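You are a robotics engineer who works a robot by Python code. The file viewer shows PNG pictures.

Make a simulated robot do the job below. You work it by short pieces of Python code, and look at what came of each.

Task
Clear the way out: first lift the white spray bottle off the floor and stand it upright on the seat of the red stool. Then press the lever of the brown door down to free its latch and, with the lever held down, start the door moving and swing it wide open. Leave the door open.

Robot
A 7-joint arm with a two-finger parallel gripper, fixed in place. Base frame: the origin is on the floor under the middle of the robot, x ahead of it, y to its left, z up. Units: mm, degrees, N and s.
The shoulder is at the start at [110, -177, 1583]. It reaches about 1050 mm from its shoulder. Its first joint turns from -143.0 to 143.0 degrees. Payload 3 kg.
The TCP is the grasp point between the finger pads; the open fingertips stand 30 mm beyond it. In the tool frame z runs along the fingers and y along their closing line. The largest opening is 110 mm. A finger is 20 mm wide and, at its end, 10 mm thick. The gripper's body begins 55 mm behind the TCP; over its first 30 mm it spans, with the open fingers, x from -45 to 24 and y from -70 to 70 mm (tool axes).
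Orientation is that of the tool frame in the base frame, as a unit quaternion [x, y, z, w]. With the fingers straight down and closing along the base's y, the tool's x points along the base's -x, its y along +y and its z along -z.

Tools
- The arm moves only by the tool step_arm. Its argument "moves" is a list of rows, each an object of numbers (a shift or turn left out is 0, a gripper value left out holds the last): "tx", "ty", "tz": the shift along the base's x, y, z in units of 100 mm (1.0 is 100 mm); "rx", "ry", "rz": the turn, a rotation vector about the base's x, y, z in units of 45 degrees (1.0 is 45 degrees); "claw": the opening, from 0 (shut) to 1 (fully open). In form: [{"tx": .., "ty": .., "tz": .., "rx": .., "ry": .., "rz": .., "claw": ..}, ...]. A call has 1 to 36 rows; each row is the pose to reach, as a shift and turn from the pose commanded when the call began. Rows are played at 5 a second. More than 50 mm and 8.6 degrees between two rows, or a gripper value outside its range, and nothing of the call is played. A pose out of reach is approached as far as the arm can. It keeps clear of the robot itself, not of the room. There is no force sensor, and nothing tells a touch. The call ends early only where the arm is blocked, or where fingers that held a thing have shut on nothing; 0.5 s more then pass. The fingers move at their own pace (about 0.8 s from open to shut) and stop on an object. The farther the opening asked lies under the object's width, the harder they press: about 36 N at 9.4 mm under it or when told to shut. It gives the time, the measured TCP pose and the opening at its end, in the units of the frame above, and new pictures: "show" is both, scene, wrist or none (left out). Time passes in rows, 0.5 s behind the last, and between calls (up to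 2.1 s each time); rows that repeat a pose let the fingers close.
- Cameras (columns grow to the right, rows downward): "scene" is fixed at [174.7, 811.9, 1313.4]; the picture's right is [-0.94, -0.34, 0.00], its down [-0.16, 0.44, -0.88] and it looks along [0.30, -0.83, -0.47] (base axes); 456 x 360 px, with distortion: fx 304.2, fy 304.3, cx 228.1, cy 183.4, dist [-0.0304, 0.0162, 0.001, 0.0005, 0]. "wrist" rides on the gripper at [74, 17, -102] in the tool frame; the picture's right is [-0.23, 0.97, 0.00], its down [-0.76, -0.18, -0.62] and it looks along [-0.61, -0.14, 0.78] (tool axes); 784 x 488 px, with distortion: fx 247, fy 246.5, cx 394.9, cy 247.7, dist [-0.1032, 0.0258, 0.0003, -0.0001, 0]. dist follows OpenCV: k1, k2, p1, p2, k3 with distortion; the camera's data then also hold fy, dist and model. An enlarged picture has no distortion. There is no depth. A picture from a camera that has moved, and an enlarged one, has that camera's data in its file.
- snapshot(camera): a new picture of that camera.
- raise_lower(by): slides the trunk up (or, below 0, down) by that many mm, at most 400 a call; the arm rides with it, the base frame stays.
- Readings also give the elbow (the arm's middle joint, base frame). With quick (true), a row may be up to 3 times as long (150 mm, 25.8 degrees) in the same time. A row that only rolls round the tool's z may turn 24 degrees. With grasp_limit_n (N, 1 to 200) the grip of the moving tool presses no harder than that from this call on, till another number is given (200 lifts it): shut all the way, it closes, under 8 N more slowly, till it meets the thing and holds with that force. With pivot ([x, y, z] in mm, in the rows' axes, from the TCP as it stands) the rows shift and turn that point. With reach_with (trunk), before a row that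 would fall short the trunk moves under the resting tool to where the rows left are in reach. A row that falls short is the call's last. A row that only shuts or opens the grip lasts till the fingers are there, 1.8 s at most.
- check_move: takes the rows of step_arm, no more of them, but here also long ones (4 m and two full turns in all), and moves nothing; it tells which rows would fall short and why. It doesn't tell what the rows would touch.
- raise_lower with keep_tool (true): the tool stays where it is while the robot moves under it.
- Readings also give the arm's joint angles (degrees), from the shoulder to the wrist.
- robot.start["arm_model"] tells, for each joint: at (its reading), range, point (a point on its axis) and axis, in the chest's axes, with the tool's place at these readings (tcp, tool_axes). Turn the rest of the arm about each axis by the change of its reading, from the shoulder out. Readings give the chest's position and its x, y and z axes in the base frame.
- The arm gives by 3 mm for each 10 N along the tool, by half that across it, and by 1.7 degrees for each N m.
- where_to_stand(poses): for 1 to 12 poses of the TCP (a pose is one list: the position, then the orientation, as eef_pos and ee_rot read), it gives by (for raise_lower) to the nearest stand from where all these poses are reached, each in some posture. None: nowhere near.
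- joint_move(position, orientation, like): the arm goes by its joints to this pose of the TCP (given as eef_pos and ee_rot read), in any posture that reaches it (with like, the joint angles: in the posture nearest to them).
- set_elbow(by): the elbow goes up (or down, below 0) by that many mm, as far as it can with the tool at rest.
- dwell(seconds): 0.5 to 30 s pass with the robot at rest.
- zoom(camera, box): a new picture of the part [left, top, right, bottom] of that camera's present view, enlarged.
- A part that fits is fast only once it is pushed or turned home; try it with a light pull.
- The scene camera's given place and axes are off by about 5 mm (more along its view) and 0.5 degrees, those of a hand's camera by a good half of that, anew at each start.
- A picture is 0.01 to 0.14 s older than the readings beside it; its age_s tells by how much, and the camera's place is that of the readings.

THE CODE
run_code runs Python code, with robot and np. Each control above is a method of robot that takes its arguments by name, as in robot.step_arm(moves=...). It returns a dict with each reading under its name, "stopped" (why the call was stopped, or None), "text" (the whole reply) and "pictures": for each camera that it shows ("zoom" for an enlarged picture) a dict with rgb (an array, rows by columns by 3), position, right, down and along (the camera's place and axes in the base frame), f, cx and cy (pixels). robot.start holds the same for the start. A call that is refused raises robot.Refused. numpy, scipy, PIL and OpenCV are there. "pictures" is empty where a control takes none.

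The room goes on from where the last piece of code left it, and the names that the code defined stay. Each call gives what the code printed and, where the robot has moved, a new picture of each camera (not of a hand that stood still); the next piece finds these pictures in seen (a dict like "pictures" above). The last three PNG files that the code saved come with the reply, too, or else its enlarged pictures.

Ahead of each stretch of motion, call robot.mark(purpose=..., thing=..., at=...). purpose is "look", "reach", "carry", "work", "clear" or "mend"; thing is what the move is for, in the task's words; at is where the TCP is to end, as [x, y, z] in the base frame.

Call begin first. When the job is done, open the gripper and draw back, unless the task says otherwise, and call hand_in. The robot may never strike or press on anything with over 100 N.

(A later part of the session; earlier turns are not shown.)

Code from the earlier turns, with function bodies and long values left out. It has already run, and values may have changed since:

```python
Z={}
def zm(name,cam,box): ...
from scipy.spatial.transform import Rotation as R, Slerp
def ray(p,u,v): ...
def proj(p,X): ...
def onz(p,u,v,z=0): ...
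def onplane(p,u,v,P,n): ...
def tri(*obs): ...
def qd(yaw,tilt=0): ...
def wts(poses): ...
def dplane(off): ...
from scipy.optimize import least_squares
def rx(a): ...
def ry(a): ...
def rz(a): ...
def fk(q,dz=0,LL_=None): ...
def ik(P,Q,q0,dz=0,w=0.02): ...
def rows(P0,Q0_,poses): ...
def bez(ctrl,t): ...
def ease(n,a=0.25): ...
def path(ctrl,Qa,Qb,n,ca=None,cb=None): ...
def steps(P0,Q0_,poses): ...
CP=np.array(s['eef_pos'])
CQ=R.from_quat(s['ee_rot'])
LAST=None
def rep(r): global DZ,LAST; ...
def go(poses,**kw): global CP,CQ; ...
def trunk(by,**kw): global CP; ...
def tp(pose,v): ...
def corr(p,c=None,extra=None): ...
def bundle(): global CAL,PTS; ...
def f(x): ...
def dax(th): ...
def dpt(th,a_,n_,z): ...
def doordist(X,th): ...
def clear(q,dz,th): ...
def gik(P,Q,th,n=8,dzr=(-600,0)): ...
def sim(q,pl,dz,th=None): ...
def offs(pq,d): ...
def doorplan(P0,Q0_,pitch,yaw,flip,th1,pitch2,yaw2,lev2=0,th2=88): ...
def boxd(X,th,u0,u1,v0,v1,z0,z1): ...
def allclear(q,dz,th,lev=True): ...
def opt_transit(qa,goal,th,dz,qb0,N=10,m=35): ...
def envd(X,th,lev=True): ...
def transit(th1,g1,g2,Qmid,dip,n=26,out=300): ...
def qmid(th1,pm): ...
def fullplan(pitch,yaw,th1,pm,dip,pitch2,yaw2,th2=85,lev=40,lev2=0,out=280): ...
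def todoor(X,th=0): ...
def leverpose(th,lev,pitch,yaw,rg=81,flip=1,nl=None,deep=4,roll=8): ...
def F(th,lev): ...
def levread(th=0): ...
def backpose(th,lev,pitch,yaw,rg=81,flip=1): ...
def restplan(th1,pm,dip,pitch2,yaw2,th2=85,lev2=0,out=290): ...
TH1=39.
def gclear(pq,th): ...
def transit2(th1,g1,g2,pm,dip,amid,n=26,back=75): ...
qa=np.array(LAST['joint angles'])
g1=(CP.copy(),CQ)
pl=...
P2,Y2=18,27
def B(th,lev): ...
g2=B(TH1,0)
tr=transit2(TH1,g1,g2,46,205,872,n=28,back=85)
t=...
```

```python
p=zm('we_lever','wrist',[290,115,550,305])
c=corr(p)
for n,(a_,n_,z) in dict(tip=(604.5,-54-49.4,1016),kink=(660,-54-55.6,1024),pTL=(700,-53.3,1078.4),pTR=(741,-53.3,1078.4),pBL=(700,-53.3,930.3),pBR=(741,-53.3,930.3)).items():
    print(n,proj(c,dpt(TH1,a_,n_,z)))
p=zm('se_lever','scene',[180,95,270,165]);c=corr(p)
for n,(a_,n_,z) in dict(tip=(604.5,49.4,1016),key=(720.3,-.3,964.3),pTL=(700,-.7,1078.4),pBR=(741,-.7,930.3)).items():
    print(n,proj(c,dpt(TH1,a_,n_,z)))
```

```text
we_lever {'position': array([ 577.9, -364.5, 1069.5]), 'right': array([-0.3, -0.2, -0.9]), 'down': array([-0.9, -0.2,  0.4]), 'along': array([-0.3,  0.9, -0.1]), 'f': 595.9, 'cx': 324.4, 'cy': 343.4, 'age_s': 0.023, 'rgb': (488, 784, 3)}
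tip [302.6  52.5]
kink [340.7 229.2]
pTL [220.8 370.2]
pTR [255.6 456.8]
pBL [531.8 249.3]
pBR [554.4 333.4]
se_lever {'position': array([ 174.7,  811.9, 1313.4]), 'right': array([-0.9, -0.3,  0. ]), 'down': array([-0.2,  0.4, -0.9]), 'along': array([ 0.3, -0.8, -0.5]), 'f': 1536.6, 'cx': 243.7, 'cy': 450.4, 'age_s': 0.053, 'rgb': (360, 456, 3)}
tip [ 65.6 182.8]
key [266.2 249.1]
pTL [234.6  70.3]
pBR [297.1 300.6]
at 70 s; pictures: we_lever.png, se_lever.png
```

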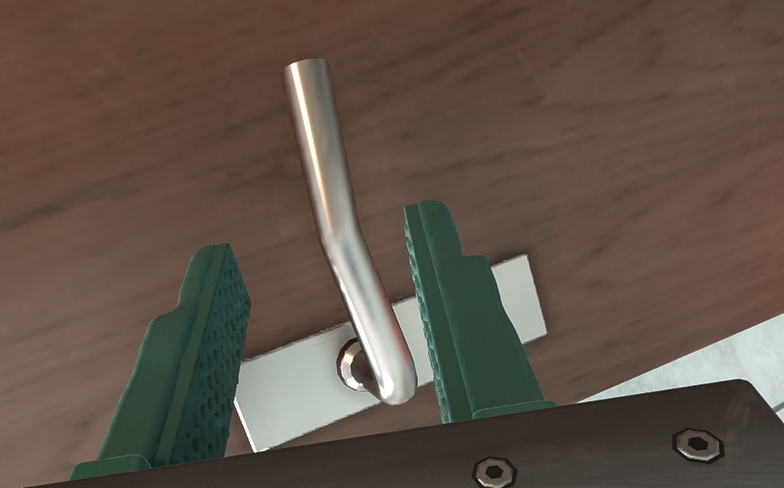

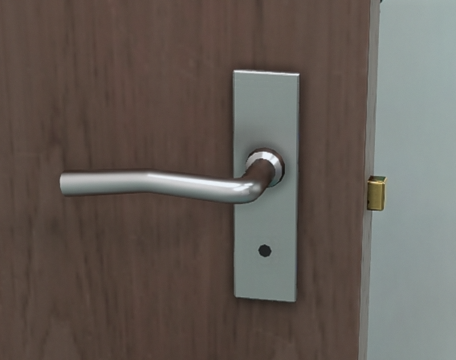

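```python
c=corr(Z['we_lever'])
ob=[((604.5,-103.4,1016),(305,66)),((660,-109.6,1024),(341,236)),((741,-53.3,1078.4),(257,452)),((700,-53.3,930.3),(527,254)),((741,-53.3,930.3),(548,334))]
rr=least_squares(lambda x:np.concatenate([proj(c,dpt(TH1,*(np.array(m)+x)))-uv for m,uv in ob]),np.zeros(3));print(rr.x,rr.fun)
OFF=rr.x
for th2 in (85,88,90):
  for lv in (30,35):
    NB=-106+OFF[1]
    pl=[B(TH1,0),B(TH1,lv/2)]+[B(t,lv) for t in np.linspace(TH1,th2,24)]+[B(th2,lv/2),B(th2,0),offs(B(th2,0),30),offs(B(th2,0),60),offs(B(th2,0),90),offs(B(th2,0),130)]
    print(th2,lv,len(pl),robot.check_move(moves=rows(CP,CQ,pl))['text'][:150])
```

```text
[ 2.2  8.4 -1.4] [-0.4  0.3 -0.  -1.   1.7  1.7 -1.1 -1.1 -0.   0.3]
85 30 32 would fall short: row 31, 32 (row 31: joint 3, 5 at its end (1 is at the shoulder); short by 20.0 mm and 0.0 degrees; another posture of the arm reach
85 35 32 would fall short: row 31, 32 (row 31: joint 3, 5 at its end (1 is at the shoulder); short by 17.0 mm and 0.0 degrees; another posture of the arm reach
88 30 32 would fall short: row 32 (row 32: joint 3, 4 at its end (1 is at the shoulder); short by 10.0 mm and 0.0 degrees; another posture of the arm reaches t
88 35 32 would fall short: row 32 (row 32: joint 3, 4 at its end (1 is at the shoulder); short by 5.0 mm and 0.0 degrees; another posture of the arm reaches th
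90 30 32 would fall short: row 26, 27, 28 (row 26: the arm can't take that pose from this posture; short by 4.0 mm and 0.0 degrees; another posture of the arm 
90 35 32 would fall short: row 26, 27, 28 (row 26: the arm can't take that pose from this posture; short by 5.0 mm and 0.0 degrees; another posture of the arm
at 70 s; pictures: scene, wrist
```

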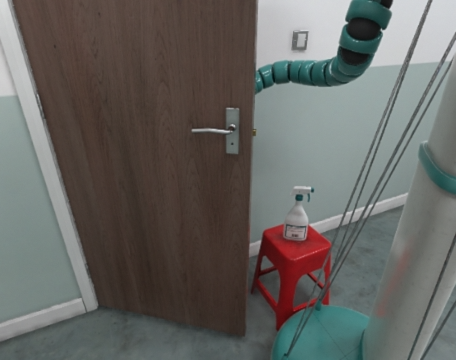

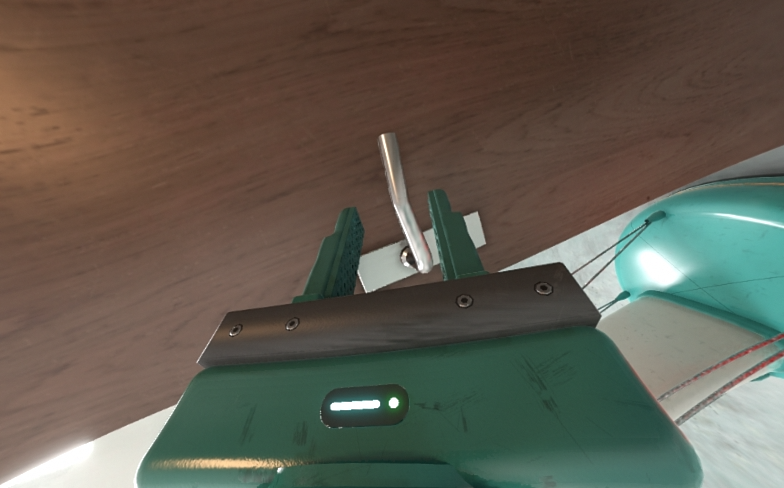

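```python
NB=-101.5
g2=B(TH1,0.7)
robot.mark(purpose='reach',thing='lever of the brown door',at=g2[0].tolist())
pl=path([CP,g2[0]],CQ,g2[1],6)
r=go(pl+[(*g2,0.0)])
p=zm('wf_lever','wrist',[250,60,560,320])
p=zm('sf_lever','scene',[180,95,270,165])
```

```text
time_s: 72.5
eef_pos: [569.8, -164.8, 1018.6]
ee_rot: [0.805, -0.131, 0.104, -0.569]
gripper_width: 15.5
joint angles: [-1.9, 3.0, 24.9, 17.9, -60.1, 27.3, -1.5]
elbow: [279.0, -367.1, 1121.1]
joints allow a turn about the tool's z of: [180.0, -170.0]
trunk travel left (down, up): [-890.0, 0.0]
chest position: [1.5, -3.4, 1499.0]
chest axes: [[1.0, 0.0, -0.0012], [0.0, 1.0, 0.0021], [0.0012, -0.0021, 1.0]]
cmd [ 571.7 -166.5 1018.6] err [-1.9  1.7 -0. ] [ 0.3 -1.   0.4] stopped None
wf_lever {'position': array([ 604.6, -284.6, 1038.4]), 'right': array([-0.3, -0.2, -0.9]), 'down': array([-0.9, -0.2,  0.4]), 'along': array([-0.3,  0.9, -0.1]), 'f': 426.4, 'cx': 371.7, 'cy': 356.5, 'age_s': 0.033, 'rgb': (488, 784, 3)}
sf_lever {'position': array([ 174.7,  811.9, 1313.4]), 'right': array([-0.9, -0.3,  0. ]), 'down': array([-0.2,  0.4, -0.9]), 'along': array([ 0.3, -0.8, -0.5]), 'f': 1536.6, 'cx': 243.7, 'cy': 450.4, 'age_s': 0.063, 'rgb': (360, 456, 3)}
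at 73 s; pictures: scene, wrist, wf_lever.png, sf_lever.png
```

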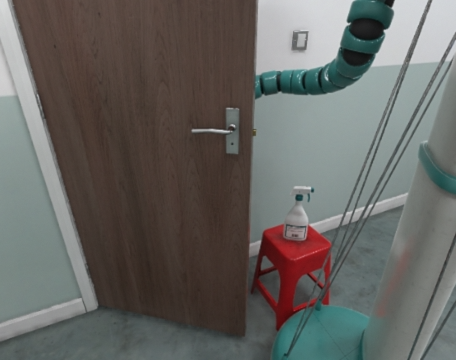

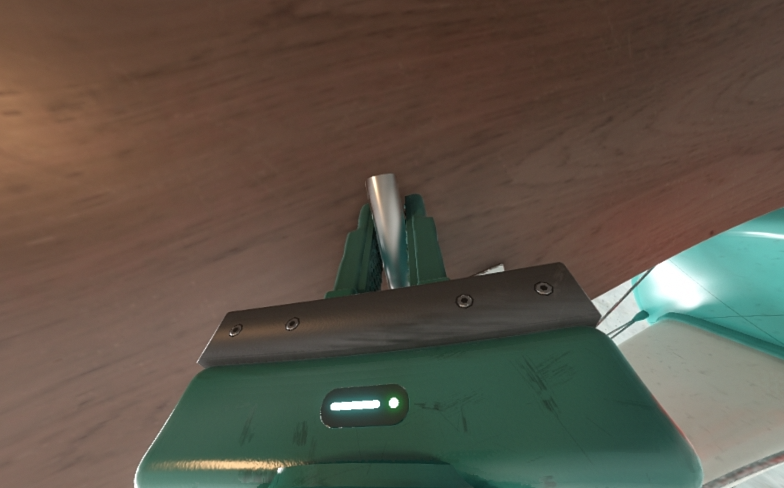

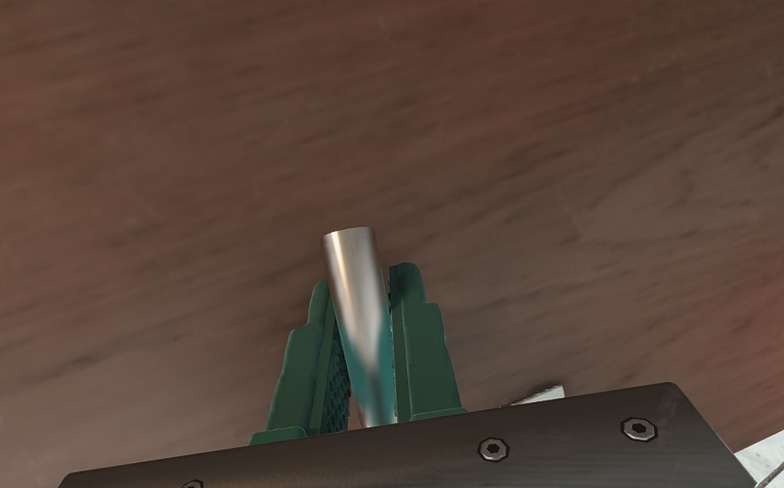

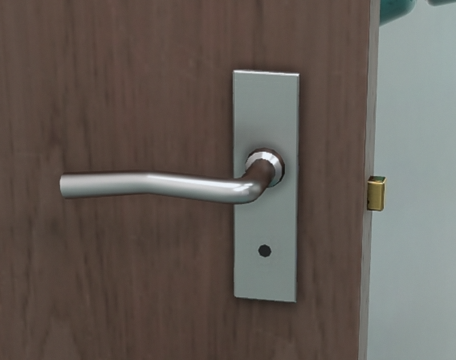

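```python
TH2=87.3;LV=35
ths=TH1+(TH2-TH1)*ease(27)
pl=[B(TH1,l) for l in (5,12,19.5,27,32.5,35)]+[B(t,LV) for t in ths]
t=robot.check_move(moves=rows(CP,CQ,pl+[B(TH2,17),B(TH2,0),offs(B(TH2,0),70)]))['text'];print(t,steps(CP,CQ,pl))
print(sim(np.array(LAST['joint angles']),pl,0,np.r_[[TH1]*6,ths])[:4])
if t.startswith('every row'):
    robot.mark(purpose='work',thing='brown door',at=B(TH2,LV)[0].tolist())
    r=go(pl);levread(TH2)
```

```text
every row is in reach (np.float64(25.837959399175165), np.float64(7.500000000000015))
(array([ -81.1,   17.7,   18.7,    0.8, -164. ,    1.7,  134.3]), np.float64(0.0), 123, 13)
time_s: 79.6
eef_pos: [650.2, 368.2, 972.3]
ee_rot: [0.63, -0.597, 0.073, -0.492]
gripper_width: 15.5
joint angles: [-79.0, 18.6, 17.5, -0.2, -165.5, 0.7, 132.1]
elbow: [340.9, 126.4, 1195.0]
joints allow a turn about the tool's z of: [360.0, -300.0]
trunk travel left (down, up): [-890.0, 0.0]
chest position: [2.7, 1.1, 1500.4]
chest axes: [[1.0, -0.0001, -0.002], [0.0001, 1.0, -0.0001], [0.002, 0.0001, 1.0]]
cmd [647.  364.4 972.2] err [3.2 3.8 0.1] [-0.4 -0.8  0.6] stopped None
door frame [652.9 -93.2 972.3] lever angle 35.48342171074262 radius 82.4525920703791
at 80 s; pictures: scene, wrist
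```

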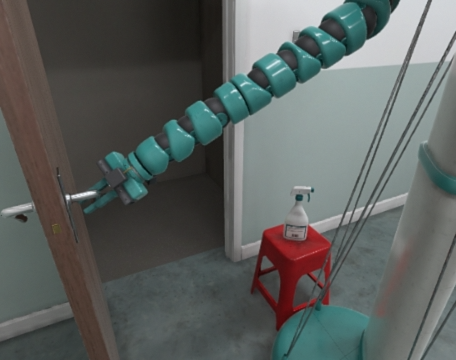

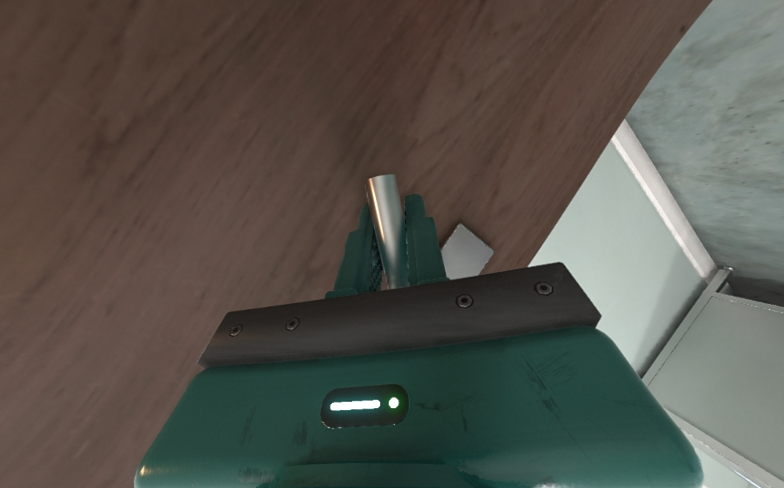

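```python
up=[B(TH2,l) for l in (31.5,26,19.5,13,7,2.5,0.7)]+[(*B(TH2,0.7),0.55)]
gE=B(TH2,0.7);aE,nE=dax(TH2);qa=np.array(LAST['joint angles'])
CAND={}
for dyaw in (0,15,30):
  for dz_ in (0,-50):
    p1=offs(gE,75)[0];pe=offs(gE,130)[0]-nE*60+[0,0,dz_]
    Qe=R.from_euler('z',dyaw,degrees=True)*gE[1]
    sl=Slerp([0,1],R.concatenate([gE[1],Qe]))
    ret=[(bez([gE[0],p1,pe],t),sl(min(t,1)),0.55+0.45*min(t,1)) for t in ease(9)]
    CAND[dyaw,dz_]=ret
    o=sim(qa,up+ret,0,TH2)
    print(dyaw,dz_,pe,np.round(o[0]),o[1:4],[round(gclear(p,TH2)) for p in ret],robot.check_move(moves=rows(CP,CQ,up+ret))['text'][:130])
```

```text
0 0 [ 504.3  264.2 1063. ] [-116.   29.   36.  -17. -149.  -18.   80.] (np.float64(52.9), 123, 19) [-2, 4, 5, 19, 39, 64, 91, 113, 123] would fall short: row 14, 15, 16, 17 (row 14: joint 3, 4, 5 at its end (1 is at the shoulder); short by 17.0 mm and 0.0 degrees; a
0 -50 [ 504.3  264.2 1013. ] [-119.   27.   36.  -17. -151.  -17.   88.] (np.float64(22.3), 123, 19) [-2, 3, 6, 11, 33, 56, 81, 103, 112] would fall short: row 15, 16, 17 (row 15: joint 3, 4 at its end (1 is at the shoulder); short by 23.0 mm and 0.0 degrees; another 
15 0 [ 504.3  264.2 1063. ] [-118.   26.   36.  -17. -164.  -19.   94.] (np.float64(81.2), 123, 19) [-2, 4, 5, 19, 39, 64, 91, 113, 122] would fall short: row 13, 14, 15, 16, 17 (row 13: joint 3, 5 at its end (1 is at the shoulder); short by 22.0 mm and 2.0 degrees; 
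15 -50 [ 504.3  264.2 1013. ] [-125.   22.   36.  -16. -164.  -17.  107.] (np.float64(47.7), 123, 19) [-2, 3, 6, 11, 32, 55, 81, 102, 112] would fall short: row 13, 14, 15, 16, 17 (row 13: joint 3, 5 at its end (1 is at the shoulder); short by 13.0 mm and 1.0 degrees; 
30 0 [ 504.3  264.2 1063. ] [-141.   13.   36.  -14. -164.  -17.  133.] (np.float64(92.1), 123, 19) [-2, 4, 5, 19, 39, 64, 92, 113, 123] would fall short: row 12, 13, 14, 15, 16, 17 (row 12: joint 3, 5 at its end (1 is at the shoulder); short by 10.0 mm and 2.0 degre
30 -50 [ 504.3  264.2 1013. ] [-141.   13.   35.  -15. -164.  -17.  132.] (np.float64(61.8), 123, 21) [-2, 3, 6, 11, 32, 56, 82, 103, 112] would fall short: row 12, 13, 14, 15, 16, 17 (row 12: joint 3, 5 at its end (1 is at the shoulder); short by 5.0 mm and 1.0 degree
at 80 s; pictures: scene, wrist
```

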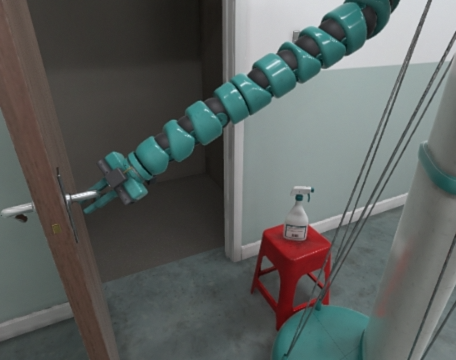

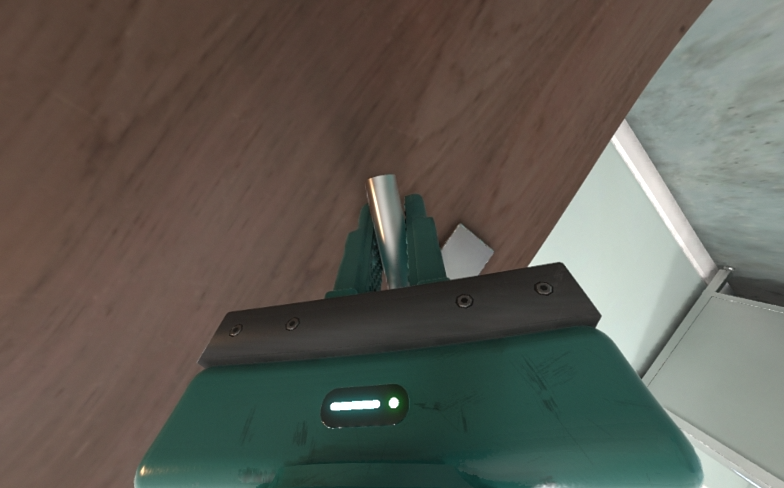

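```python
for dyaw in (0,-12):
  for dz_ in (-100,-140):
    p1=offs(gE,100)[0];pe=offs(gE,100)[0]-nE*90+[0,0,dz_]
    Qe=R.from_euler('z',dyaw,degrees=True)*gE[1]
    sl=Slerp([0,1],R.concatenate([gE[1],Qe]))
    ret=[(bez([gE[0],p1,p1-nE*25,pe],t),sl(min(t*t,1)),0.55+0.45*min(t,1)) for t in ease(10)]
    CAND[dyaw,dz_]=ret
    o=sim(qa,up+ret,0,TH2)
    print(dyaw,dz_,pe,np.round(steps(CP,CQ,up+ret)),np.round(o[0]),o[1:4],[round(gclear(p,TH2)) for p in ret],robot.check_move(moves=rows(CP,CQ,up+ret))['text'][:130])
```

```text
0 -100 [510.3 252.6 952.7] [32.  7.] [-116.   24.   32.  -17. -150.  -17.   97.] (np.float64(0.2), 123, 19) [0, 3, 13, 27, 43, 57, 74, 94, 112, 122] every row is in reach
0 -140 [510.3 252.6 912.7] [40.  7.] [-112.   21.   25.  -15. -139.  -16.   97.] (np.float64(0.0), 123, 19) [0, 3, 13, 25, 41, 56, 74, 98, 124, 138] every row is in reach
-12 -100 [510.3 252.6 952.7] [32.  7.] [-111.   24.   26.  -15. -124.  -16.   83.] (np.float64(0.0), 123, 19) [0, 3, 13, 27, 43, 58, 75, 96, 114, 124] every row is in reach
-12 -140 [510.3 252.6 912.7] [40.  7.] [-103.   22.   19.  -13. -115.  -16.   81.] (np.float64(0.0), 123, 19) [0, 3, 13, 26, 42, 56, 75, 100, 126, 140] every row is in reach
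at 80 s; pictures: scene, wrist
```

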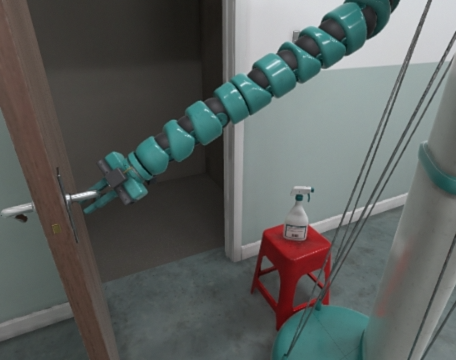

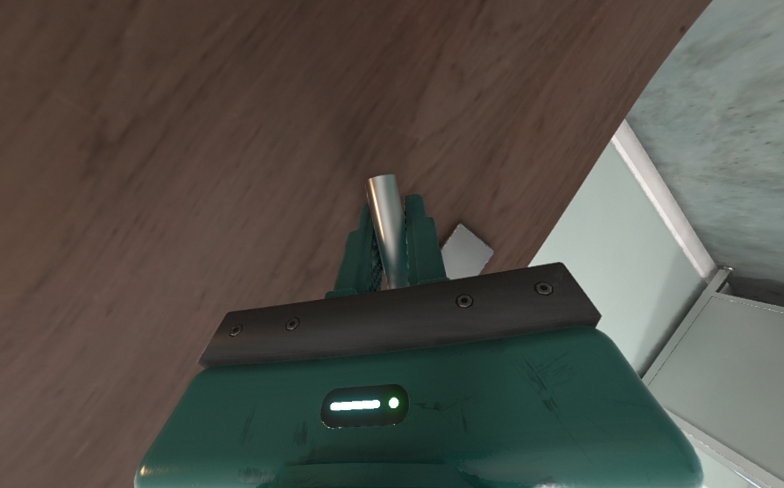

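```python
ret=CAND[-12,-100]
robot.mark(purpose='clear',thing='lever of the brown door',at=ret[-1][0].tolist())
r=go(up+[(P,Q,min(c,1.0)) for P,Q,c in ret])
p=zm('sg_door','scene',[0,130,160,270])
p=zm('sg_stool','scene',[220,175,380,335])
```

```text
time_s: 84.8
eef_pos: [508.7, 254.7, 953.6]
ee_rot: [0.63, -0.524, 0.369, -0.44]
gripper_width: 107.9
joint angles: [-118.7, 22.3, 28.2, -13.5, -115.1, -14.2, 78.0]
elbow: [180.0, 170.6, 1212.5]
joints allow a turn about the tool's z of: [120.0, -250.0]
trunk travel left (down, up): [-890.0, 0.0]
chest position: [0.8, -0.6, 1499.3]
chest axes: [[1.0, 0.0, -0.0006], [0.0, 1.0, -0.0003], [0.0006, 0.0003, 1.0]]
cmd [510.3 252.6 952.7] err [-1.6  2.1  0.9] [-0.   0.   0.2] stopped None
sg_door {'position': array([ 174.7,  811.9, 1313.4]), 'right': array([-0.9, -0.3,  0. ]), 'down': array([-0.2,  0.4, -0.9]), 'along': array([ 0.3, -0.8, -0.5]), 'f': 771.5, 'cx': 602.5, 'cy': 137.6, 'age_s': 0.094, 'rgb': (360, 456, 3)}
sg_stool {'position': array([ 174.7,  811.9, 1313.4]), 'right': array([-0.9, -0.3,  0. ]), 'down': array([-0.2,  0.4, -0.9]), 'along': array([ 0.3, -0.8, -0.5]), 'f': 677.9, 'cx': 66.1, 'cy': 18.9, 'age_s': 0.094, 'rgb': (360, 456, 3)}
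at 85 s; pictures: scene, wrist, sg_door.png, sg_stool.png
```

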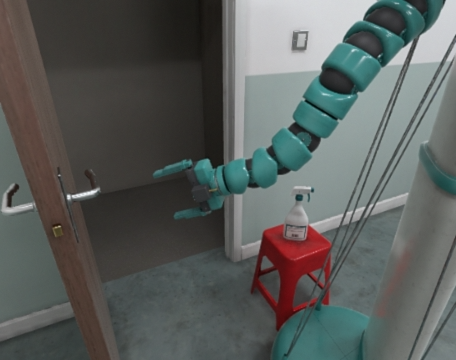

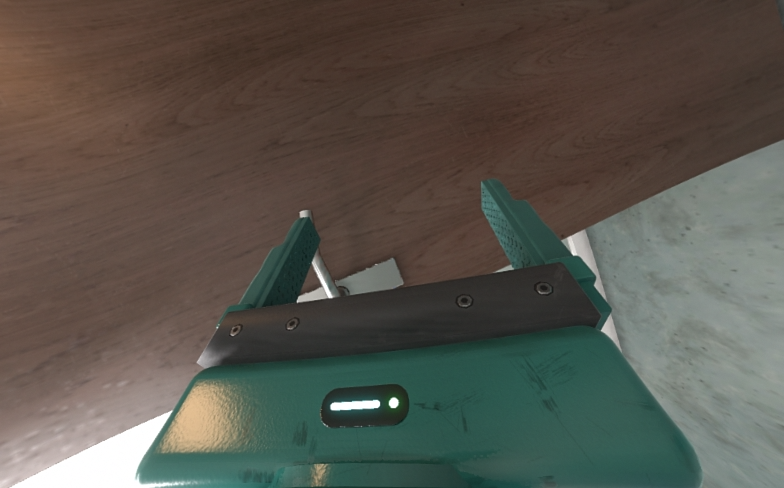

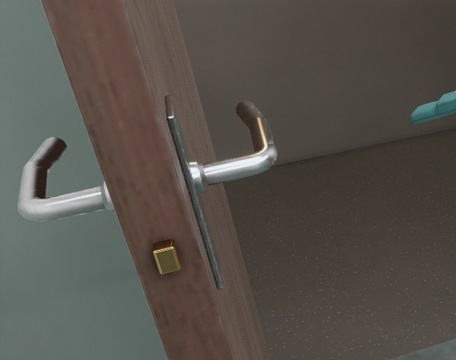

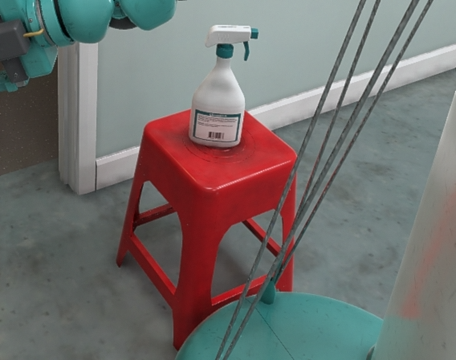

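```python
c=corr(Z['sg_door'])
rr=least_squares(lambda x:proj(c,dpt(x[0],793,-26,x[1]))-[167,261],[87,1019]);print('door angle, latch z',rr.x)
print('stool foot now',onz(corr(Z['sg_stool']),119,266),'start',onz(corr(Z['s_stool']),94,245))
```

```text
door angle, latch z [  87.5 1000.3]
stool foot now [ 457.7 -351.5    0. ] start [ 457.4 -350.3    0. ]
at 85 s; pictures: none, as the robot has not moved
```

Request:
hand_in()

```text
Handed in.
```

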